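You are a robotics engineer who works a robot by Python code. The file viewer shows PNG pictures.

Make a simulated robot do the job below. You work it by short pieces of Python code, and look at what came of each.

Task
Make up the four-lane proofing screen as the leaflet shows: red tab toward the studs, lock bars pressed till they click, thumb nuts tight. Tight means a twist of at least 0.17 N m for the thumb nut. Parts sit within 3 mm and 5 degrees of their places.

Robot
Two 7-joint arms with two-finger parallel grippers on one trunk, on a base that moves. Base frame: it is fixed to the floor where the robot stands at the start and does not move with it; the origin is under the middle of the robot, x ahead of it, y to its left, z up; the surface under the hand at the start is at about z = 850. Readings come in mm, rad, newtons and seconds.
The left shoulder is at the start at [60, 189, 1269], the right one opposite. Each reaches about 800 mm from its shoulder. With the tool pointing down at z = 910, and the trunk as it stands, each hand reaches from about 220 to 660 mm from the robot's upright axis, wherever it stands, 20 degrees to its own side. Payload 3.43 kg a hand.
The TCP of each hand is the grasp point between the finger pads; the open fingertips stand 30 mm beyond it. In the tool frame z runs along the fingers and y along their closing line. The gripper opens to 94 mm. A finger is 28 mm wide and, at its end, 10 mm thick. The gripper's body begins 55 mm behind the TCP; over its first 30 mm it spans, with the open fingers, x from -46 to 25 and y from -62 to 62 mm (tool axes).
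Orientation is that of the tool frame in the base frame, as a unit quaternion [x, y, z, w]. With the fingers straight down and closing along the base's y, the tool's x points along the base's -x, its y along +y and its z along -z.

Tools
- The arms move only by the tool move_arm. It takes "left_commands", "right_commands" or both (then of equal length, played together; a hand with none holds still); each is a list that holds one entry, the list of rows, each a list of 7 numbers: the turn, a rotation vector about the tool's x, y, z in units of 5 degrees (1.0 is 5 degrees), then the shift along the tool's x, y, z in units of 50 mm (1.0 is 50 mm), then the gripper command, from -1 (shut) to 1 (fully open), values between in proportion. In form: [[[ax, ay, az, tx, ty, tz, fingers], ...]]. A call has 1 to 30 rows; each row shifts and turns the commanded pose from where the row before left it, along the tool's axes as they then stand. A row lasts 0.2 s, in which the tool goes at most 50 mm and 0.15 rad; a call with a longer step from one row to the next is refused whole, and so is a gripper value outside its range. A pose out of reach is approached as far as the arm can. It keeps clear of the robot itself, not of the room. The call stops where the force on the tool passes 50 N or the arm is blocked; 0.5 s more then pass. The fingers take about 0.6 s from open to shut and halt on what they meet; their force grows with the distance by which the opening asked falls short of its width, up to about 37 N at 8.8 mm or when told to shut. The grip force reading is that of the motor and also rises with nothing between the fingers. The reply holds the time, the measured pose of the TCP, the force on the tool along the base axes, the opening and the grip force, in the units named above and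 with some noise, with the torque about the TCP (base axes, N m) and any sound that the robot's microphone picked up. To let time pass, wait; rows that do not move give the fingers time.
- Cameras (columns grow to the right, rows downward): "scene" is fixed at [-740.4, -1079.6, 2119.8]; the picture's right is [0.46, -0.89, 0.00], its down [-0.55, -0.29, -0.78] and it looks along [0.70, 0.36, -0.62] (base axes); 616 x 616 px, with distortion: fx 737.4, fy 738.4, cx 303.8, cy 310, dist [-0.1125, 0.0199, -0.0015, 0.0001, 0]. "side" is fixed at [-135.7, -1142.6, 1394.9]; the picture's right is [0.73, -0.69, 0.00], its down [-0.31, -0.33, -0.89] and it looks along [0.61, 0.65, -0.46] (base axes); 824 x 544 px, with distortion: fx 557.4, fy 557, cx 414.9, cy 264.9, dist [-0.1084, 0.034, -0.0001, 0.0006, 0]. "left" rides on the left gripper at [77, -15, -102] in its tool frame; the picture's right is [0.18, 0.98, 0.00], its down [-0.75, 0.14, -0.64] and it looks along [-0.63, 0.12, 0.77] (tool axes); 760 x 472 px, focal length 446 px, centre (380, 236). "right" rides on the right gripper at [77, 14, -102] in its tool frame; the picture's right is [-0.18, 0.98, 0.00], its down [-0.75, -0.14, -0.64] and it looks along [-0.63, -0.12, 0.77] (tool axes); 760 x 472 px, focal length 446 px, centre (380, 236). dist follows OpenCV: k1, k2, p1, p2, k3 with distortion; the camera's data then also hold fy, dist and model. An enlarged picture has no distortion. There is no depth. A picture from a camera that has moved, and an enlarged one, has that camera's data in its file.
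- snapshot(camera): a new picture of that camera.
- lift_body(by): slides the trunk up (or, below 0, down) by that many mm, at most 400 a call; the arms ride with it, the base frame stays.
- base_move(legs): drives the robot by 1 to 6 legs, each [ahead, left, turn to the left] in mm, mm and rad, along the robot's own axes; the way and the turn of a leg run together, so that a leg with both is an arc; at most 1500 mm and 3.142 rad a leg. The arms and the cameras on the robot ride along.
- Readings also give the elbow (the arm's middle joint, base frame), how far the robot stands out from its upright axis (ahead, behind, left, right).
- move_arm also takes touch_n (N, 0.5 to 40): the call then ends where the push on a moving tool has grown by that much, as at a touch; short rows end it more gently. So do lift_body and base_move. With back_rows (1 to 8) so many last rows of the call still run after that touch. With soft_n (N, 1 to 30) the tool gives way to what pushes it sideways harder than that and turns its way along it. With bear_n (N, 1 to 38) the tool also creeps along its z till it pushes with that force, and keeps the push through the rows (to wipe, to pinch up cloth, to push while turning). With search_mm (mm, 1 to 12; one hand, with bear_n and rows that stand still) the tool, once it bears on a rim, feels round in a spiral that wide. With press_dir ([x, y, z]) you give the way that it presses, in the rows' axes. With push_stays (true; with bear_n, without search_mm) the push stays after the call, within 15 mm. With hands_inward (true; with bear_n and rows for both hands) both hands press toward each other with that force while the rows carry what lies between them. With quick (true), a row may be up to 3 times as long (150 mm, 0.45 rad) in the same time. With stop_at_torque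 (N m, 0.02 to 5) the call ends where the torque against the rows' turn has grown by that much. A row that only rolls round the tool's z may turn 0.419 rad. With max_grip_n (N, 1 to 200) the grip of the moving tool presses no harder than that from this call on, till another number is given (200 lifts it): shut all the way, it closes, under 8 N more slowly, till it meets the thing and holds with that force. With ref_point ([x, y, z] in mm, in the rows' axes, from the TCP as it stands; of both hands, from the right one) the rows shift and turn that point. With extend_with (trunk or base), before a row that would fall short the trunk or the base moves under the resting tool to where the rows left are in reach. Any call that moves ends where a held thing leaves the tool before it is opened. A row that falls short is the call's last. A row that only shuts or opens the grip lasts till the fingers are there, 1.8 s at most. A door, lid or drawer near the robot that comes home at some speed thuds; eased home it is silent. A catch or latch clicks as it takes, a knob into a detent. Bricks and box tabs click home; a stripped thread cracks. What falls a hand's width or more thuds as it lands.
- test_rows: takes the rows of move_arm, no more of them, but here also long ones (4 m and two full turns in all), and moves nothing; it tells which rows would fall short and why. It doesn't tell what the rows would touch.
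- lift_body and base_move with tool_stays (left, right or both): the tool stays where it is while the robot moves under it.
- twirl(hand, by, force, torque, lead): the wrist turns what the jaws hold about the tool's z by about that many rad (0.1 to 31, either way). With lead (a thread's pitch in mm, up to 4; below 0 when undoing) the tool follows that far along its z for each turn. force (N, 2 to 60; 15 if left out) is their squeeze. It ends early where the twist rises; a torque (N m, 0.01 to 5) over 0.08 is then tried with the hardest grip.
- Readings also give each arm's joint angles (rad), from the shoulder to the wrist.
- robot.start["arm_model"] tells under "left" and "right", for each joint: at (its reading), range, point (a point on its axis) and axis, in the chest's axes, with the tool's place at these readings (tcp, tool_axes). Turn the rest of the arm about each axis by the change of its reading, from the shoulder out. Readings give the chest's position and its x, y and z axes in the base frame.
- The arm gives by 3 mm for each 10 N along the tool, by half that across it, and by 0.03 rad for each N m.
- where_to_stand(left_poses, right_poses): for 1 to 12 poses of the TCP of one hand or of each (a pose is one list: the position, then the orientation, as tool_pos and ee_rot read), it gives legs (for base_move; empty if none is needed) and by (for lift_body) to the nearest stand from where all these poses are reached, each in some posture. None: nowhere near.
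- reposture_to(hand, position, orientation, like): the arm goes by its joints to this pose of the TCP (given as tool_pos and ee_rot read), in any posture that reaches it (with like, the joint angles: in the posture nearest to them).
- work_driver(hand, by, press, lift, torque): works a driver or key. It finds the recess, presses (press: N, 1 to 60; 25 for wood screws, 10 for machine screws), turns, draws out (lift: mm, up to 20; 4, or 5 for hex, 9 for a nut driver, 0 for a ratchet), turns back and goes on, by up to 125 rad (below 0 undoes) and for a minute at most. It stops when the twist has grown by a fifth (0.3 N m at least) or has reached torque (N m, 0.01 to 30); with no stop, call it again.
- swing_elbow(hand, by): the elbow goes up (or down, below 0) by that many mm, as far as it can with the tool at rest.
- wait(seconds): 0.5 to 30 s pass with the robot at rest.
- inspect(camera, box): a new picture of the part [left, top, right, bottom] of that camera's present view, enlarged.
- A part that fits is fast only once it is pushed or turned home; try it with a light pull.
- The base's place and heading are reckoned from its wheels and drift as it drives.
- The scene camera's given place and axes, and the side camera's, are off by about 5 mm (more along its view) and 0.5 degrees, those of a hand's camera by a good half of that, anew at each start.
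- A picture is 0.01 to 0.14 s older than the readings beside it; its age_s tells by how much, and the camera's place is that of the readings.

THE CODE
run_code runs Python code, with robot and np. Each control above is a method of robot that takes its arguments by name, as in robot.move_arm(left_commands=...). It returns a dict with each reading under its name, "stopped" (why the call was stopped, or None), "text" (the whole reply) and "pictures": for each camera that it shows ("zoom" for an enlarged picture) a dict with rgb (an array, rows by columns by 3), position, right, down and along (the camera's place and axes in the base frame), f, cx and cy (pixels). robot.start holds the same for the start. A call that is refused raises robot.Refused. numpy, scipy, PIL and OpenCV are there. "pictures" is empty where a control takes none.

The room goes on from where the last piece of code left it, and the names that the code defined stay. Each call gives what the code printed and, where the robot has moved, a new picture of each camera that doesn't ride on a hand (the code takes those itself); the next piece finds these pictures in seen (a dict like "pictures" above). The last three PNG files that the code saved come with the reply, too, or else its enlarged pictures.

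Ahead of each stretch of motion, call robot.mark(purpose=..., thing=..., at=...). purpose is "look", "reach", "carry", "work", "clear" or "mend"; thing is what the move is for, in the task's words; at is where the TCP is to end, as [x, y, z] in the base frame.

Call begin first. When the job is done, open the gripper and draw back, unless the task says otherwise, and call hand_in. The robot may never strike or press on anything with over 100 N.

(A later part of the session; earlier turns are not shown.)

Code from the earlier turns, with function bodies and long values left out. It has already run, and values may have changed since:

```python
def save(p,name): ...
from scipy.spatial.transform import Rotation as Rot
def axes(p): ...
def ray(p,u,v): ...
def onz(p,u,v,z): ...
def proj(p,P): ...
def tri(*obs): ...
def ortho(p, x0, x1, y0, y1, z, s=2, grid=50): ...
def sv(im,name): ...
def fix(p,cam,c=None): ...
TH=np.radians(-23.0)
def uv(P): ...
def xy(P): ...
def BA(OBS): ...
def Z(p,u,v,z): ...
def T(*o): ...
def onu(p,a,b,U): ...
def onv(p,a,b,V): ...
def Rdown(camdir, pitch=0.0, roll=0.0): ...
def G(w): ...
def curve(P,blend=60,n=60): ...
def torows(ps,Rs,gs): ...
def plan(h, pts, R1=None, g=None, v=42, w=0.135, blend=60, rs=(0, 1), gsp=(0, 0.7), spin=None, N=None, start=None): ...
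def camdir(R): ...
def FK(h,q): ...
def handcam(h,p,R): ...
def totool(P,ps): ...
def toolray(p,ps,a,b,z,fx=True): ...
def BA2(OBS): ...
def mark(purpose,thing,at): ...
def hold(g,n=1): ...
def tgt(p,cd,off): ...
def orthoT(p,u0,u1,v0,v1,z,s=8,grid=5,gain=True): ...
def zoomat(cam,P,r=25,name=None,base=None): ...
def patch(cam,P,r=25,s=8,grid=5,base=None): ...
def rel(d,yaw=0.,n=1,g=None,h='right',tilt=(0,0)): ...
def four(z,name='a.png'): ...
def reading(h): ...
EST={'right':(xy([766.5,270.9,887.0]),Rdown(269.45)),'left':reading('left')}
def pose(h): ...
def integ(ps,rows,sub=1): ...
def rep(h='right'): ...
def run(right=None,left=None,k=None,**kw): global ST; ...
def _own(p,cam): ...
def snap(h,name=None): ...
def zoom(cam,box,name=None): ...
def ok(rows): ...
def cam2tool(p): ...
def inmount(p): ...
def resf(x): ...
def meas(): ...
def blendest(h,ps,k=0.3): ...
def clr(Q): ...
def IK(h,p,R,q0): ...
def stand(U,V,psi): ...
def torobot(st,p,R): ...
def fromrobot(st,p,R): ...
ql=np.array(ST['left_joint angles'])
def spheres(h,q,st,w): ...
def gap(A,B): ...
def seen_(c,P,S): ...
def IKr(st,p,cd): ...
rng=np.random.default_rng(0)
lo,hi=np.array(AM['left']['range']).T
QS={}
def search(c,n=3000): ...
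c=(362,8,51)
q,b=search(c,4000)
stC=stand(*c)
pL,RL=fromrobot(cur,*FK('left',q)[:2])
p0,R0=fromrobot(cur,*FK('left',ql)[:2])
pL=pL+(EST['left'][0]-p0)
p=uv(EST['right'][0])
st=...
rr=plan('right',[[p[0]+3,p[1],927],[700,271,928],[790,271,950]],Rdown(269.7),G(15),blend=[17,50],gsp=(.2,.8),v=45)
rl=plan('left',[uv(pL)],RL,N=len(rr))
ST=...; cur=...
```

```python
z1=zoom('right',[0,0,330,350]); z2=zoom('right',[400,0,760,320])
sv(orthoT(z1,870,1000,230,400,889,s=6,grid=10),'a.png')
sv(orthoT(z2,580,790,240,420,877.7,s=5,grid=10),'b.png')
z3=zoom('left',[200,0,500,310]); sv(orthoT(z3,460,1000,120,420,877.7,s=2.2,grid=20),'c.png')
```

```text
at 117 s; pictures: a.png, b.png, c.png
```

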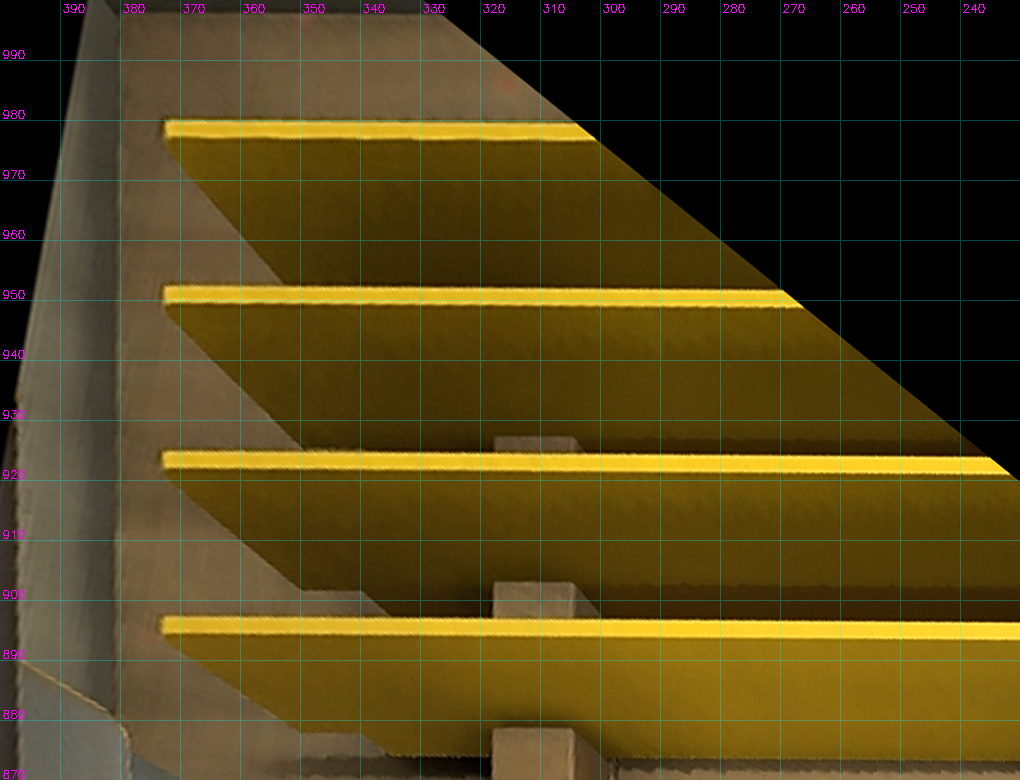

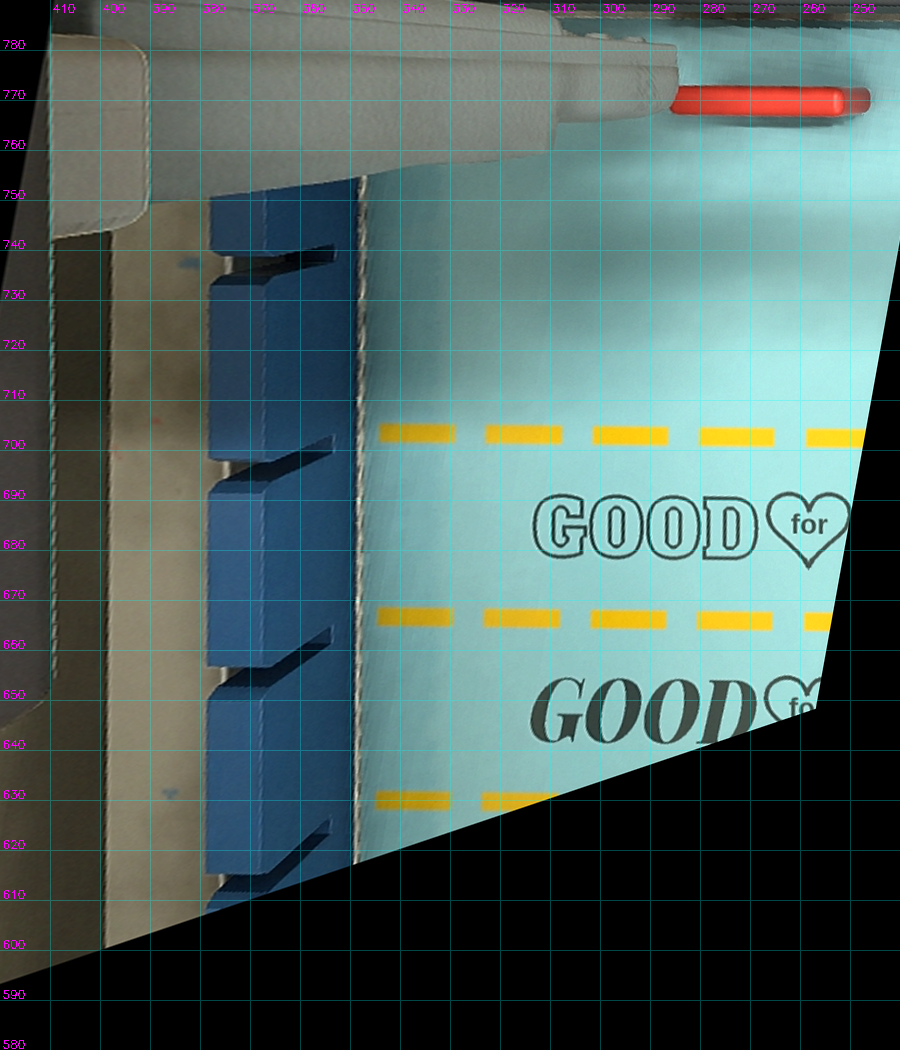

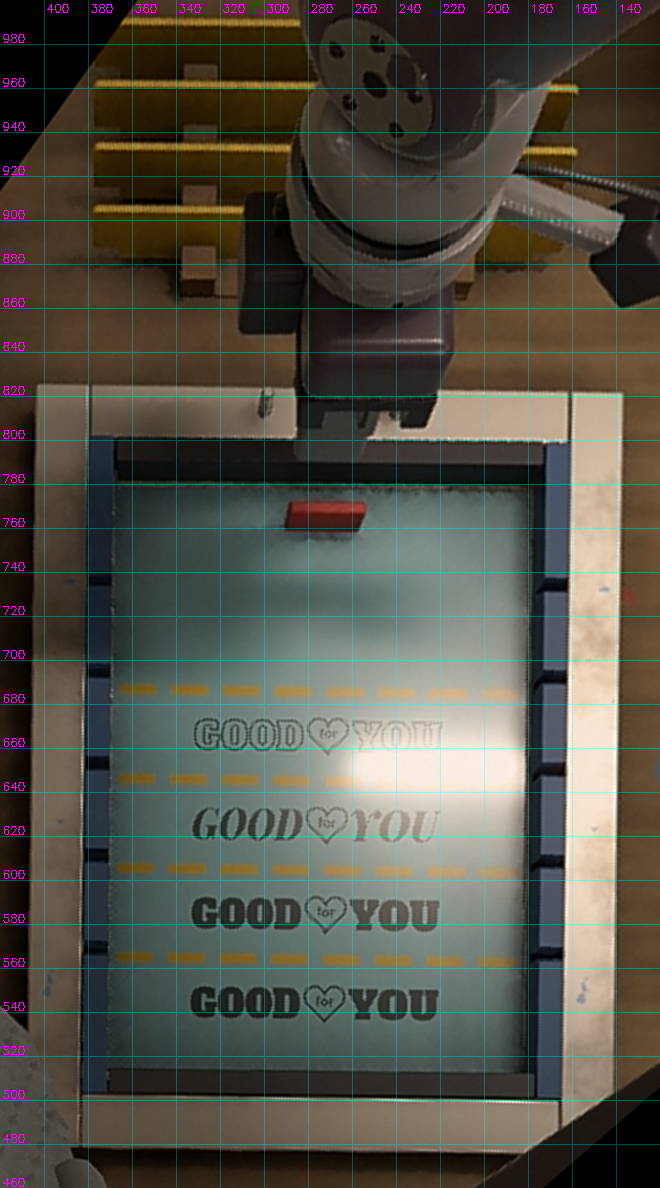

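```python
mark('reach','yellow divider',[896.6,268,903])
run(plan('right',[[890,268.5,948],[896.6,268,928]],Rdown(269.58),blend=20,v=40))
zr=zoom('right',[230,0,530,340],'b.png'); sv(orthoT(zr,875,960,215,390,887,s=6,grid=5),'a.png')
zs=zoom('side',[400,150,480,220],'c.png')
```

```text
right read [896.44 266.23 928.4 ] cam 269.84 lean [0. 0.] | est [896.55 267.55 928.21] 269.62 | F [-0.11 -0.26  0.1 ] Tq [-0.04  0.03  0.02] w 15.9 gf 0.1 t 118.2
at 118 s; pictures: scene, side, b.png, a.png, c.png
```

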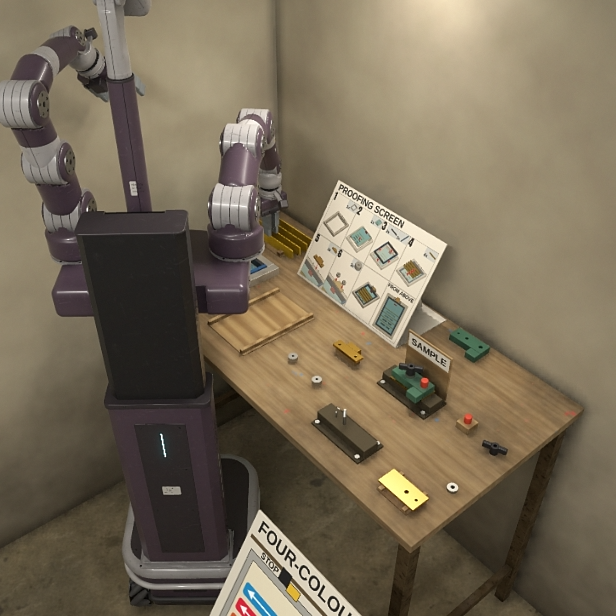

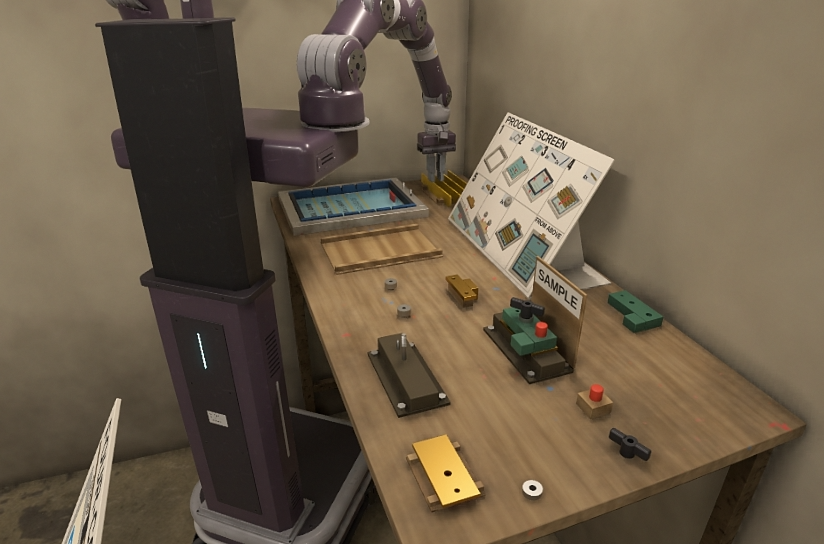

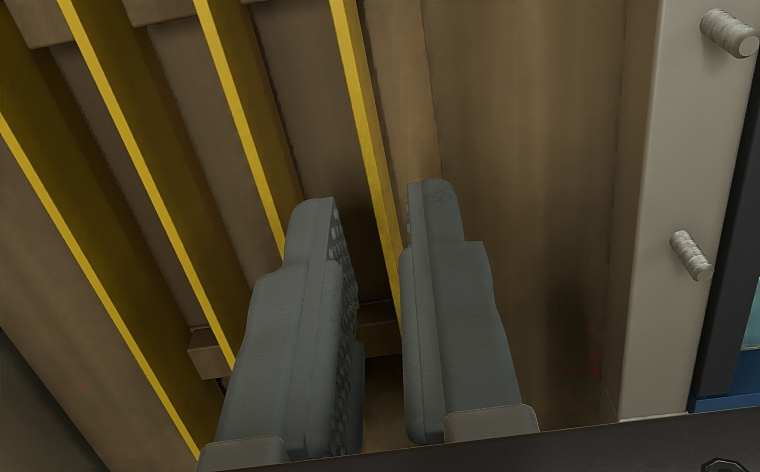

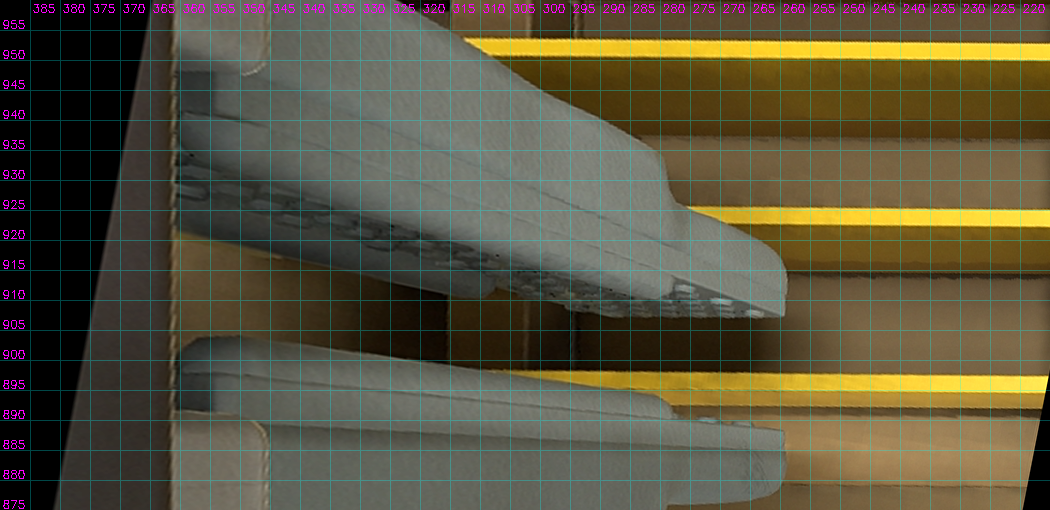

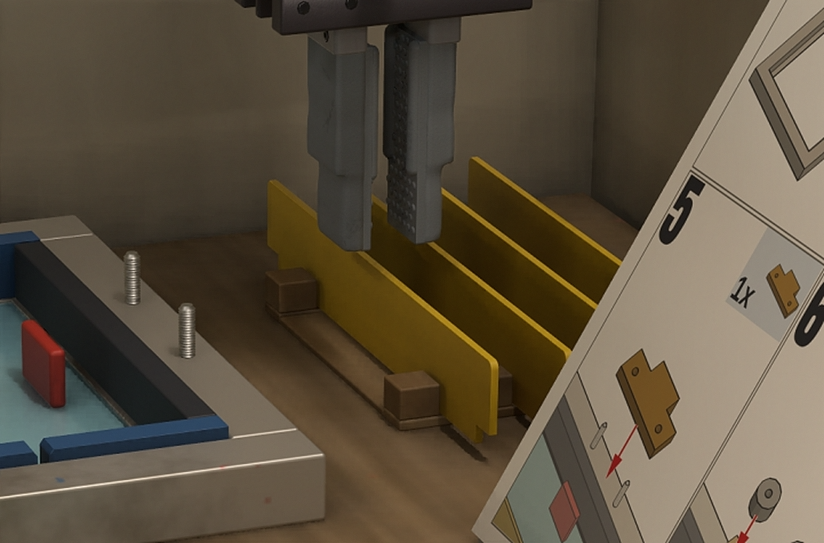

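```python
run(plan('right',[[896.5,268,903]],Rdown(269.55),v=20))
run(hold(-1))
p=uv(EST['right'][0])
rows=plan('right',[[p[0],p[1],960],[770,270,957],[585,271.7,938],[566.8,271.7,931]],Rdown(269.35),blend=[25,50,15],v=40)
def ends(u,z=877.5,name='a.png'):
    b=snap('left'); sv(np.hstack([patch('left',[u+5,368,z],26,s=9,base=b),patch('left',[u+5,175,z],26,s=9,base=b)]),name); print('leftcam',uv(fix(b,'left')['position']))
if 1<ST['right_width']<4 and ok(rows):
    mark('carry','yellow divider',[566.8,271.7,906]); run(rows)
    ends(567); zs=zoom('side',[280,165,370,230],'b.png'); zr=zoom('right',[200,0,560,350],'c.png')
```

```text
right read [895.95 265.59 904.4 ] cam 269.74 lean [-0.06 -0.1 ] | est [896.46 267.63 903.32] 269.58 | F [-0.38 -1.14  0.4 ] Tq [-0.02  0.01  0.01] w 15.9 gf 0.1 t 119.4
right read [896.29 268.12 903.1 ] cam 269.49 lean [0.06 0.1 ] | est [896.46 267.63 903.32] 269.58 | F [-0.9  -0.71  0.2 ] Tq [ 0.    0.   -0.01] w 1.9 gf 36.9 t 119.9
12 rows: every row is in reach
right read [568.56 272.41 932.3 ] cam 269.49 lean [0.06 0.1 ] | est [567.81 272.31 931.64] 269.40 | F [-0.57  0.84  0.  ] Tq [ 0.01 -0.02  0.01] w 1.9 gf 36.9 t 122.9
leftcam [ 467.4   365.51 1560.82]
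at 123 s; pictures: scene, side, a.png, b.png, c.png
```

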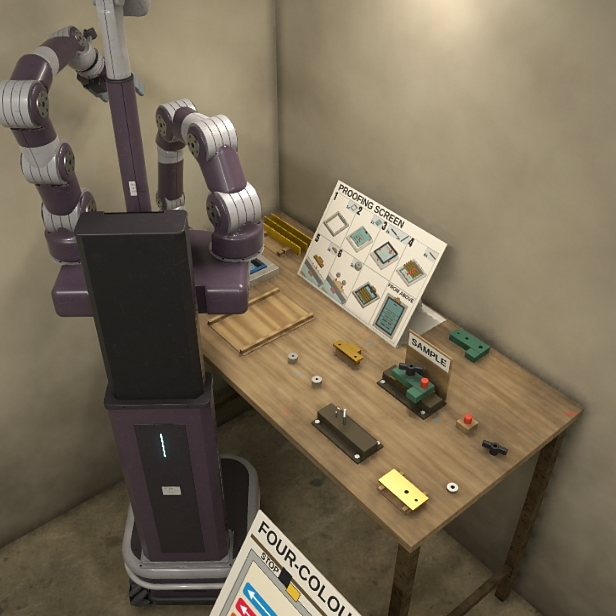

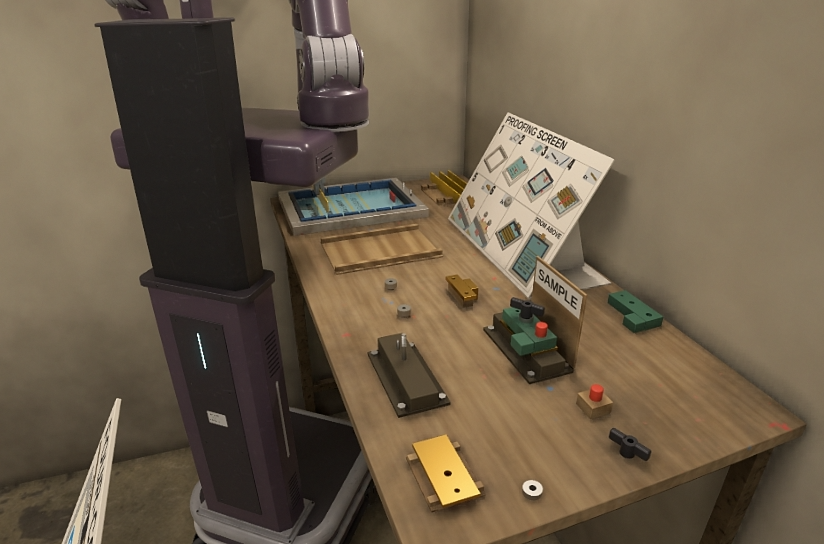

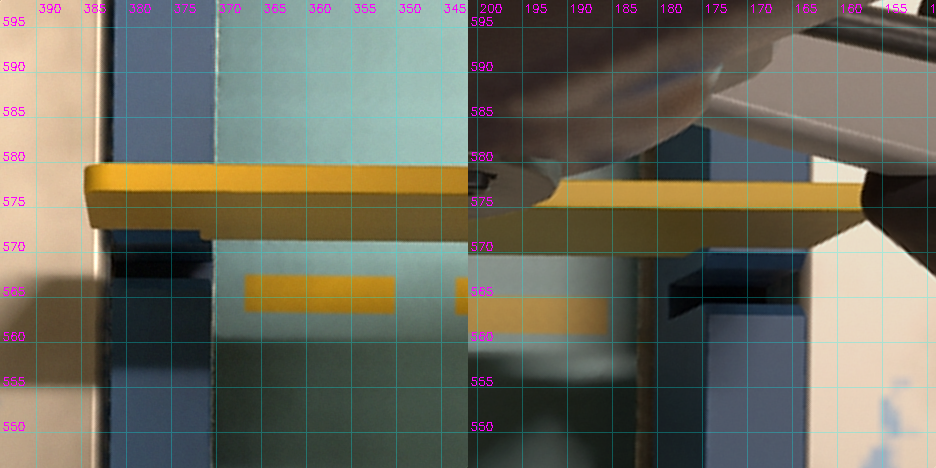

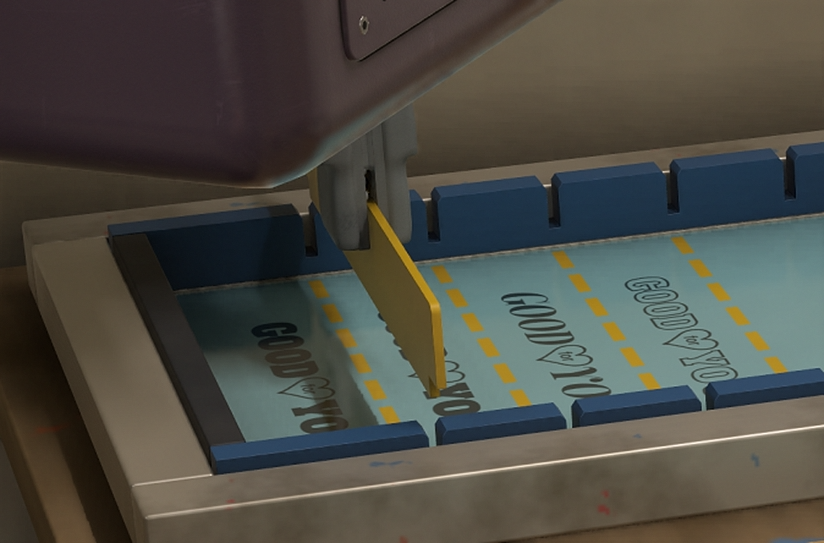

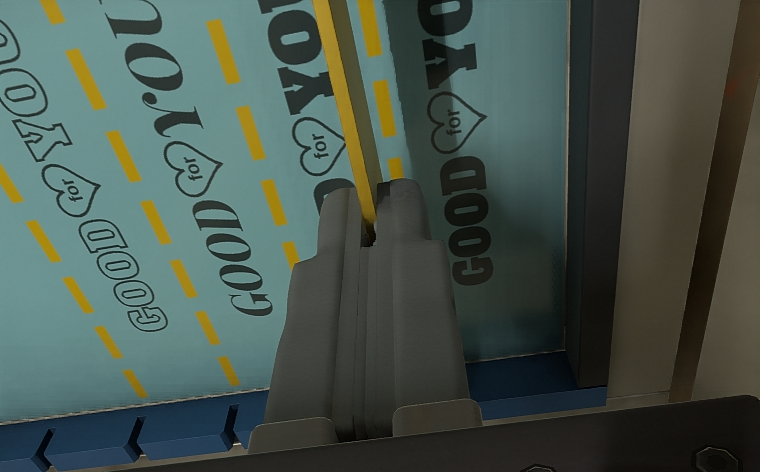

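```python
run(rel([-3.0,-2.7,-2.5],-0.3,1)+rel([0,0,-7],0,3),touch_n=3)
ends(567); zs=zoom('side',[280,165,370,230],'b.png')
```

```text
right read [563.46 270.35 923.8 ] cam 268.92 lean [ 0.03 -0.16] | est [564.52 269.8  922.25] 269.05 | F [ 0.35 -0.83 -0.7 ] Tq [-0.02 -0.01  0.02] w 1.9 gf 36.4 t 124.0
leftcam [ 467.16  365.84 1560.43]
at 124 s; pictures: scene, side, a.png, b.png
```

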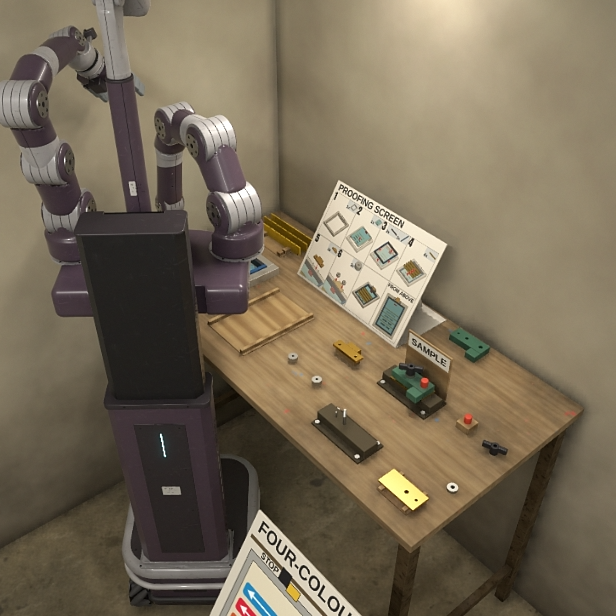

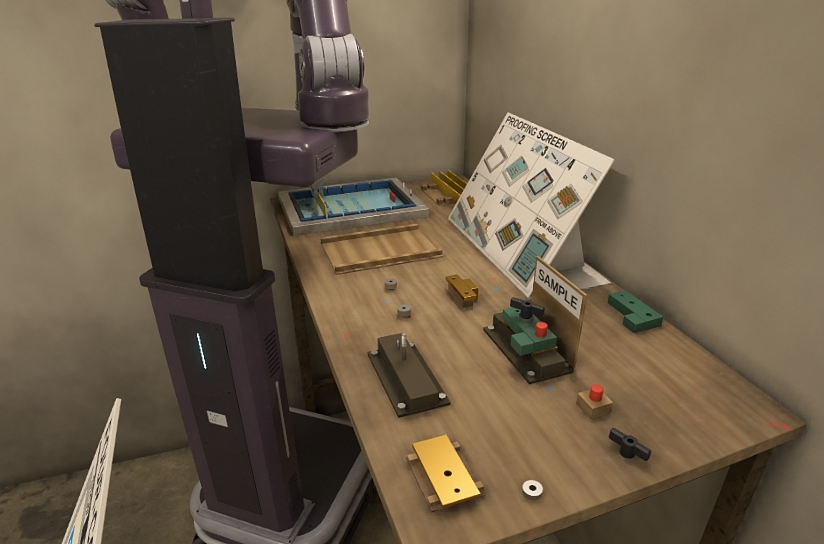

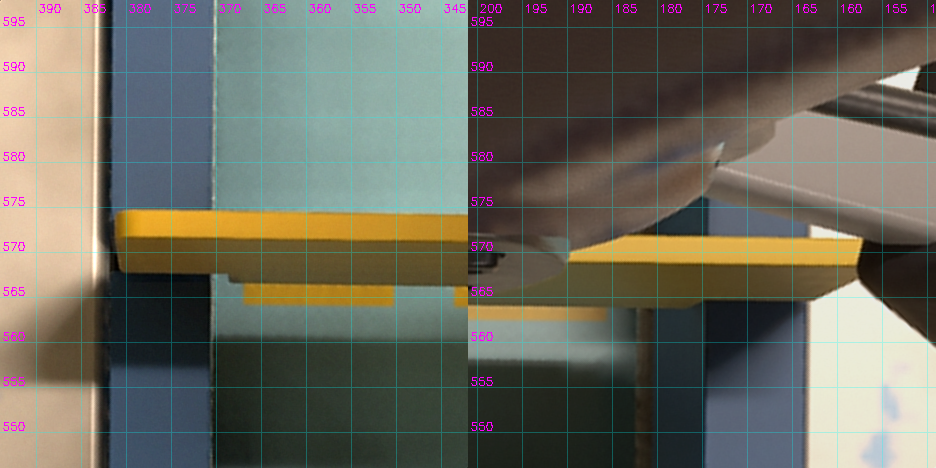

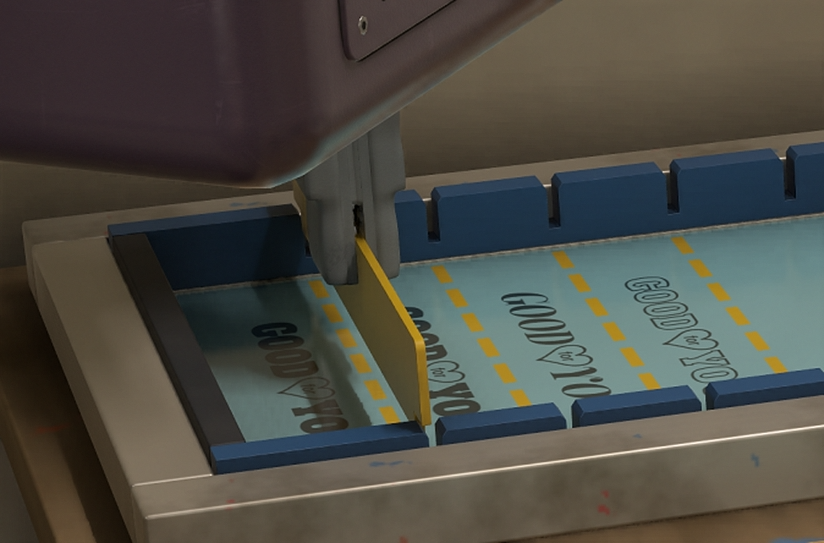

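```python
run(rel([0.9,0,-2],0,1)+rel([0,0,-12],0,5)+rel([0,0,-6],0,4),touch_n=5)
ends(567); zs=zoom('side',[280,165,370,230],'b.png'); zr=zoom('right',[200,0,560,350],'c.png')
```

```text
right read [564.02 270.05 919.7 ] cam 269.08 lean [ 0.19 -0.13] | est [565.19 269.95 919.54] 269.07 | F [ 1.82 -0.2   0.5 ] Tq [-0.06 -0.05  0.09] w 1.9 gf 37.5 t 125.3
    stopped in row 4 (right hand): the force on the tool changed by as much as was asked; the commanded pose now lies on the row's line, as far along as the tool got
leftcam [ 467.69  365.63 1560.43]
at 125 s; pictures: scene, side, a.png, b.png, c.png
```

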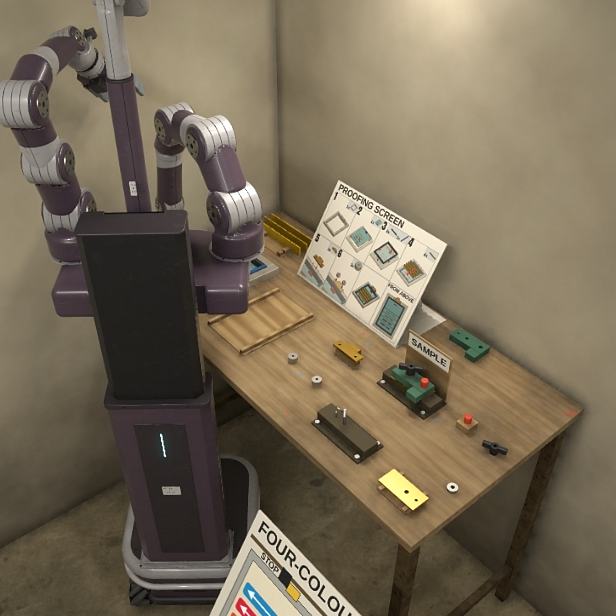

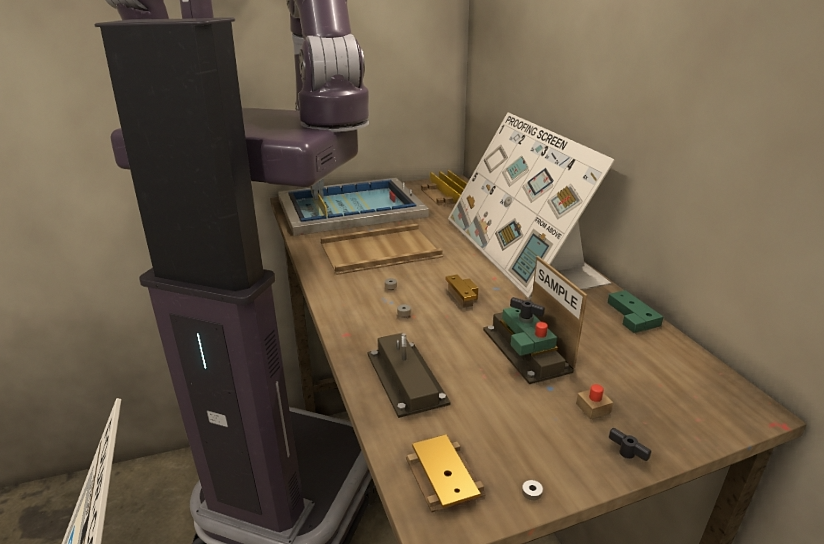

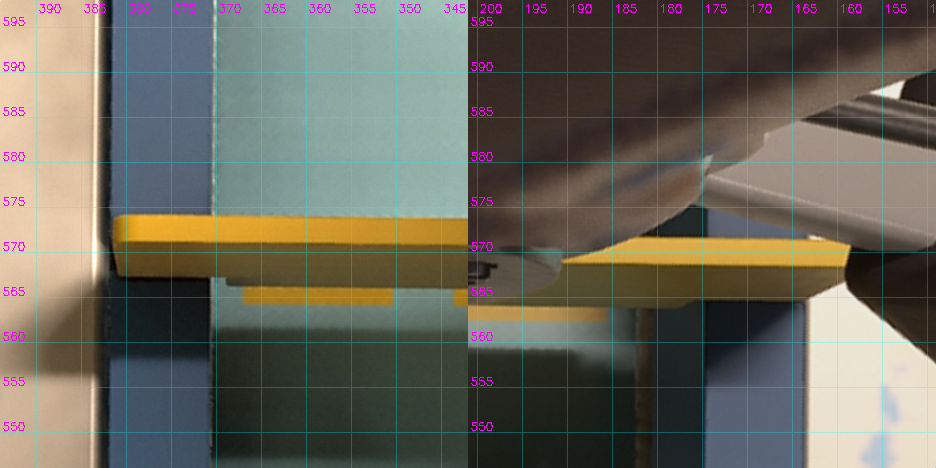

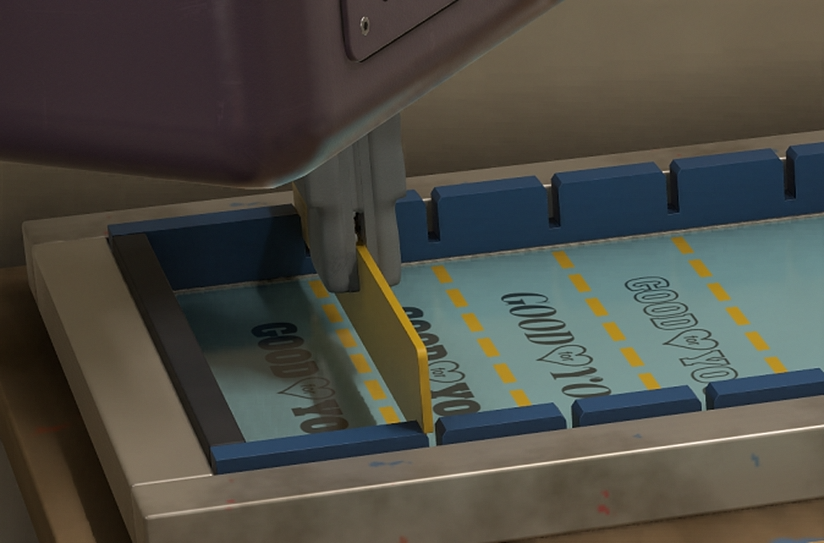

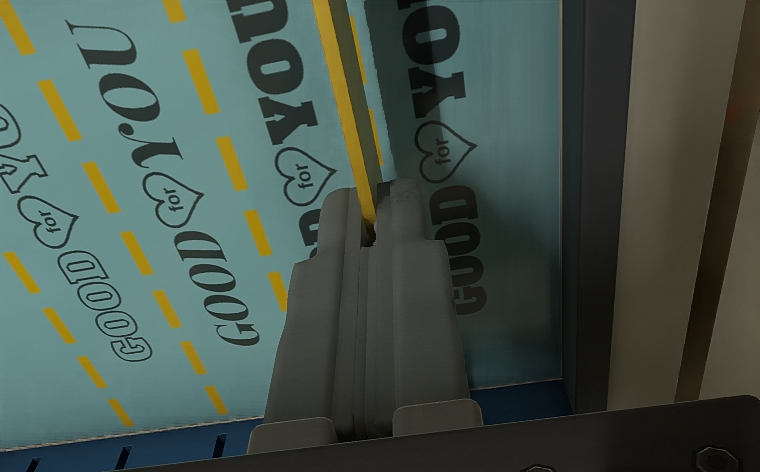

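```python
run(rel([1.1,0,-0.5],0.15,1)+rel([0,0,-10],0,5)+rel([0,0,-6],0,4),touch_n=5)
ends(567); zs=zoom('side',[280,165,370,230],'b.png'); zr=zoom('right',[200,0,560,350],'c.png')
```

```text
right read [565.4  269.11 905.1 ] cam 269.17 lean [ 0.03 -0.16] | est [565.93 269.9  905.09] 269.21 | F [1.93 0.06 0.8 ] Tq [-0.02 -0.11  0.1 ] w 1.9 gf 37.2 t 127.9
    stopped in row 10 (right hand): the force on the tool changed by as much as was asked; the commanded pose now lies on the row's line, as far along as the tool got
leftcam [ 467.66  365.95 1560.43]
at 128 s; pictures: scene, side, a.png, b.png, c.png
```

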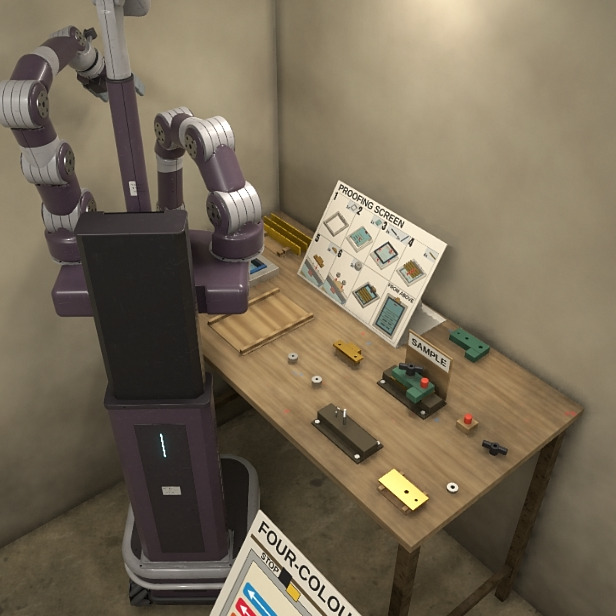

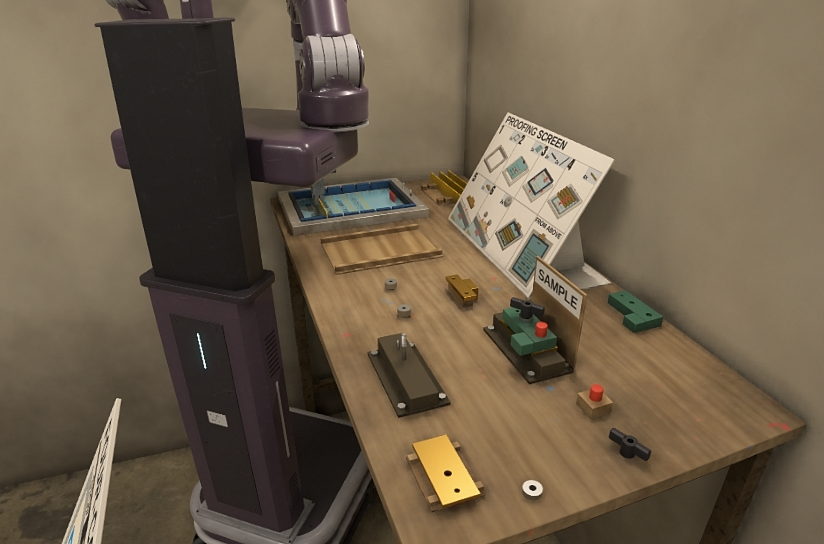

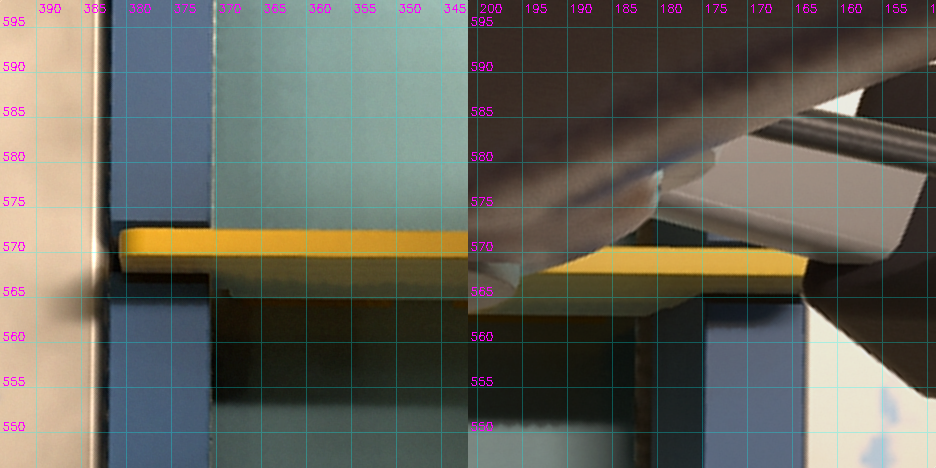

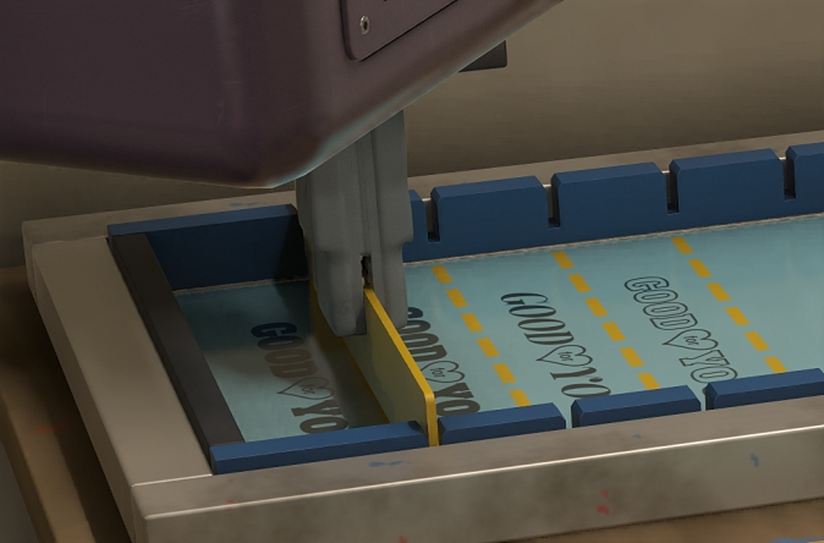

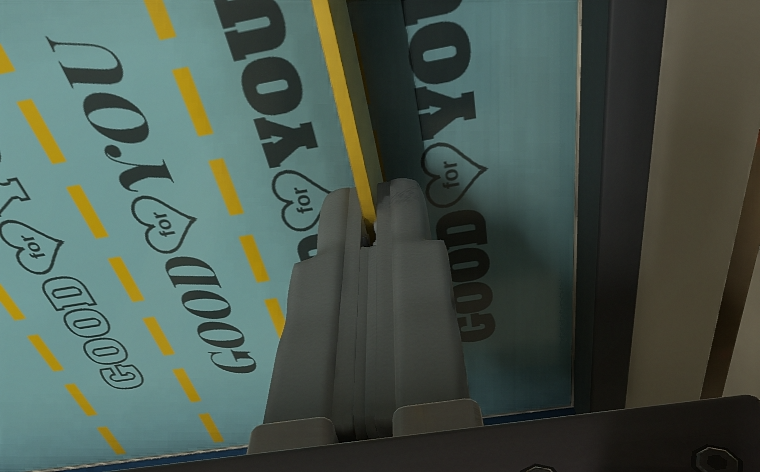

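```python
mark('work','yellow divider',[566.5,270,904])
run(rel([0.7,0,-2],0.15,1)+rel([0,0,-5],0,3),touch_n=12)
zs=zoom('side',[280,165,370,230],'b.png')
```

```text
right read [565.56 270.27 903.6 ] cam 269.01 lean [-0.06 -0.09] | est [566.23 269.95 903.91] 269.21 | F [0.01 1.52 2.5 ] Tq [-0.04  0.02  0.  ] w 1.9 gf 37.3 t 129.2
    stopped in row 4 (right hand): the force on the tool changed by as much as was asked; the commanded pose now lies on the row's line, as far along as the tool got
at 129 s; pictures: scene, side, b.png
```

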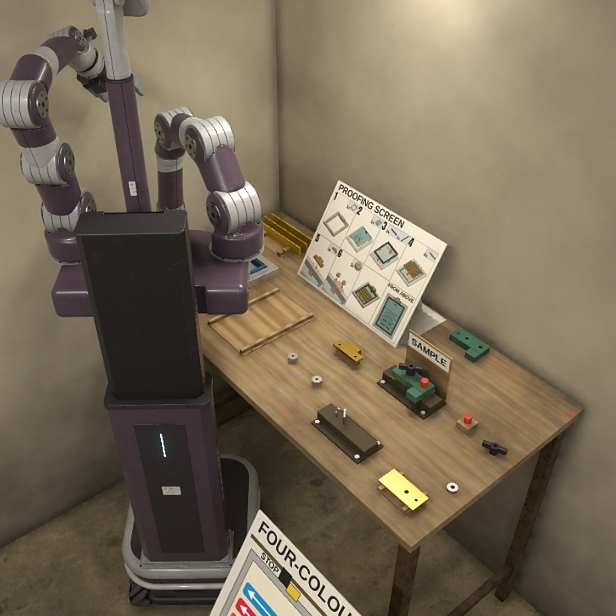

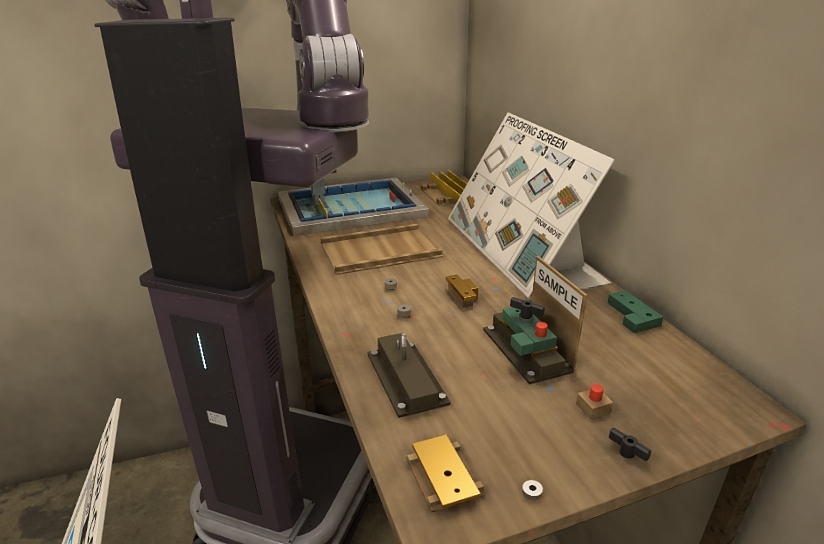

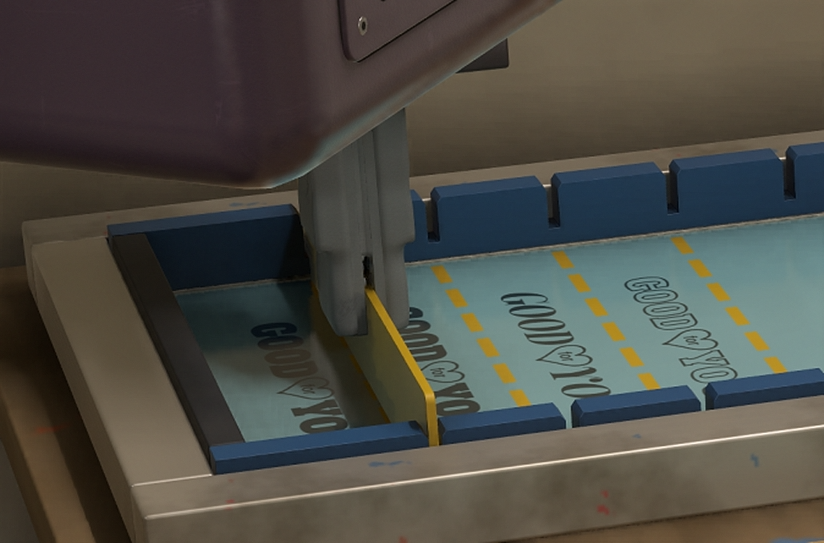

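```python
def todiv(u):
    p=uv(EST['right'][0]); mark('clear','yellow divider',p); run(hold(G(15)))
    rows=plan('right',[[p[0],p[1],940],[u,268,944],[u,268,926]],Rdown(269.55),blend=[18,16],v=45)
    if ok(rows):
        mark('reach','yellow divider',[u,268,903]); run(rows)
        zr=zoom('right',[230,0,530,340]); sv(orthoT(zr,u-15,u+45,215,320,887,s=8,grid=5),'a.png')
        z3=zoom('left',[200,0,500,310]); sv(orthoT(z3,460,1010,120,420,888,s=2.2,grid=20),'c.png')
todiv(924.3)
```

```text
right read [566.36 268.11 904.9 ] cam 269.43 lean [-0.03 -0.25] | est [566.23 269.95 903.91] 269.21 | F [-0.15 -0.17  0.1 ] Tq [ 0.   -0.03  0.  ] w 14.8 gf 0.0 t 129.8
11 rows: every row is in reach
right read [924.28 266.42 926.7 ] cam 269.59 lean [-0.22 -0.13] | est [924.4  267.45 926.28] 269.54 | F [ 0.38 -0.38  0.5 ] Tq [ 0.03 -0.03  0.  ] w 14.8 gf 0.1 t 132.5
at 132 s; pictures: scene, side, a.png, c.png
```

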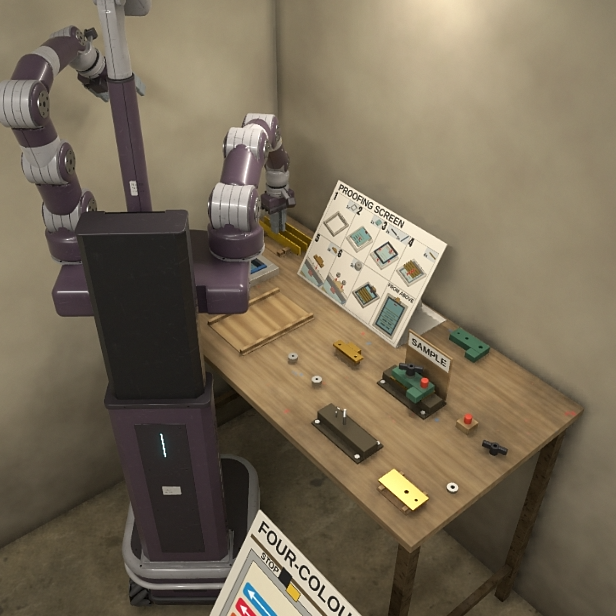

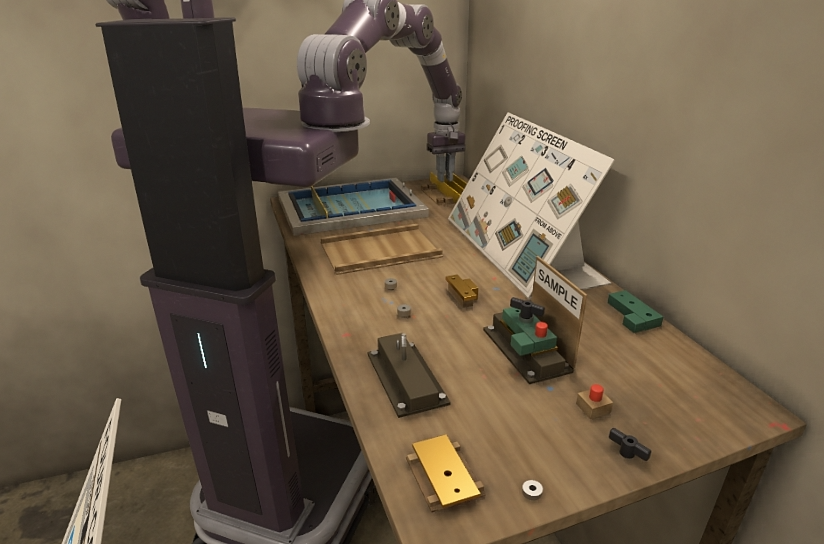

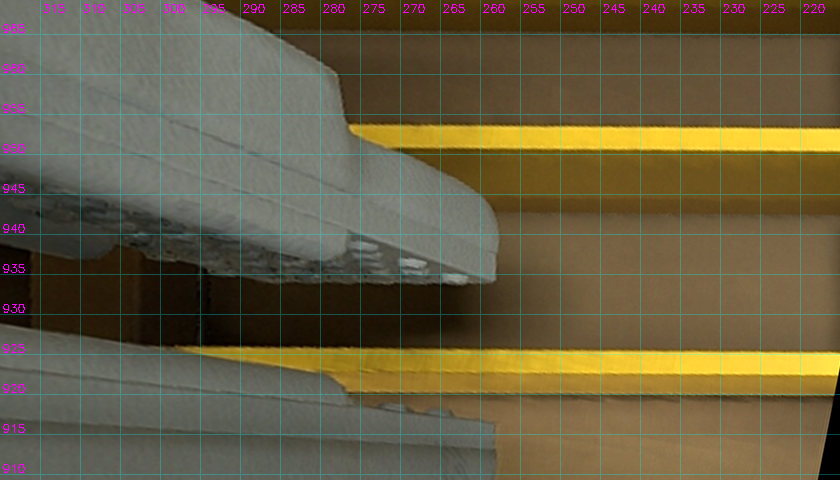

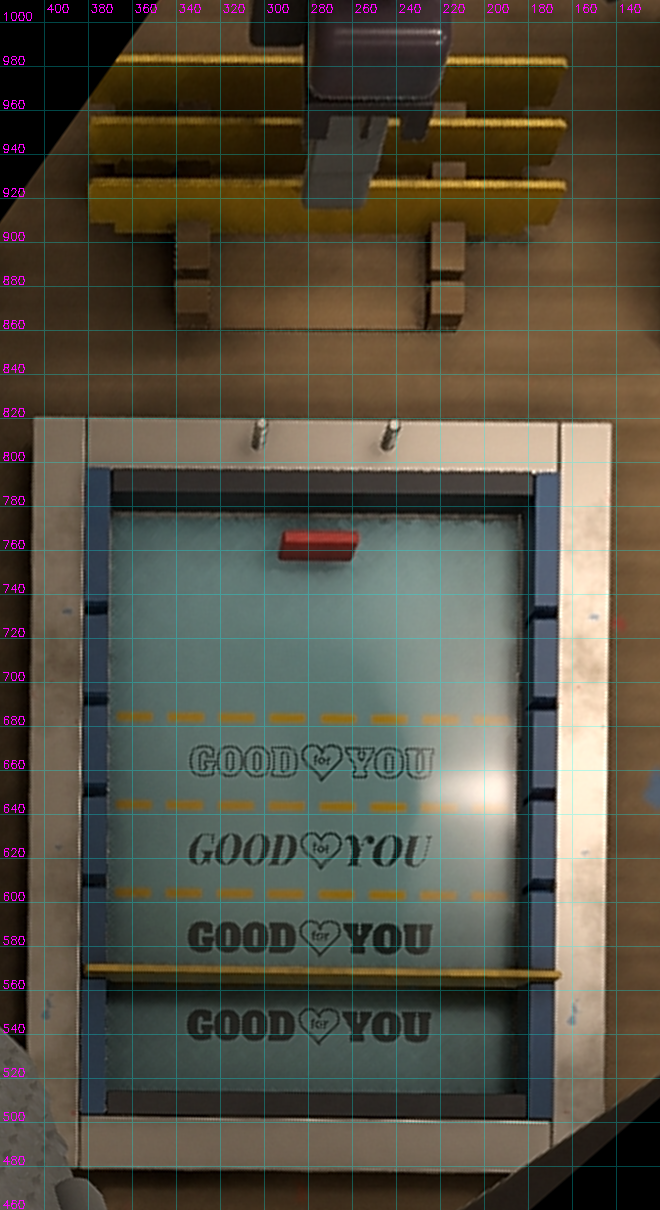

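```python
def takediv(u,us,vs):
    run(plan('right',[[u,268,903]],Rdown(269.55),v=20))
    run(hold(-1))
    p=uv(EST['right'][0])
    rows=plan('right',[[p[0],p[1],960],[775,269,957],[us+14,vs,941],[us,vs,930]],Rdown(269.35),blend=[25,40,12],v=40)
    if 1<ST['right_width']<4 and ok(rows):
        mark('carry','yellow divider',[us,vs,904.5]); run(rows)
        ends(us); zs=zoom('side',[290,165,400,230],'b.png')
takediv(924.2,608,269.2)
```

```text
right read [922.64 268.23 900.8 ] cam 269.49 lean [0.13 0.19] | est [923.93 268.01 902.66] 269.54 | F [-0.2  -1.06  0.4 ] Tq [ 0.02  0.01 -0.03] w 14.8 gf 0.0 t 133.5
right read [922.72 268.04 901.  ] cam 269.49 lean [-0.03  0.16] | est [923.93 268.01 902.66] 269.54 | F [ 0.37  0.92 -0.3 ] Tq [ 0.03 -0.01  0.01] w 1.6 gf 37.2 t 134.1
11 rows: every row is in reach
right read [609.49 269.14 931.3 ] cam 269.59 lean [0.06 0.1 ] | est [608.46 269.35 930.74] 269.44 | F [ 0.14 -0.59 -1.4 ] Tq [0.   0.02 0.02] w 1.6 gf 37.5 t 136.7
leftcam [ 466.59  366.67 1560.64]
at 137 s; pictures: scene, side, a.png, b.png
```

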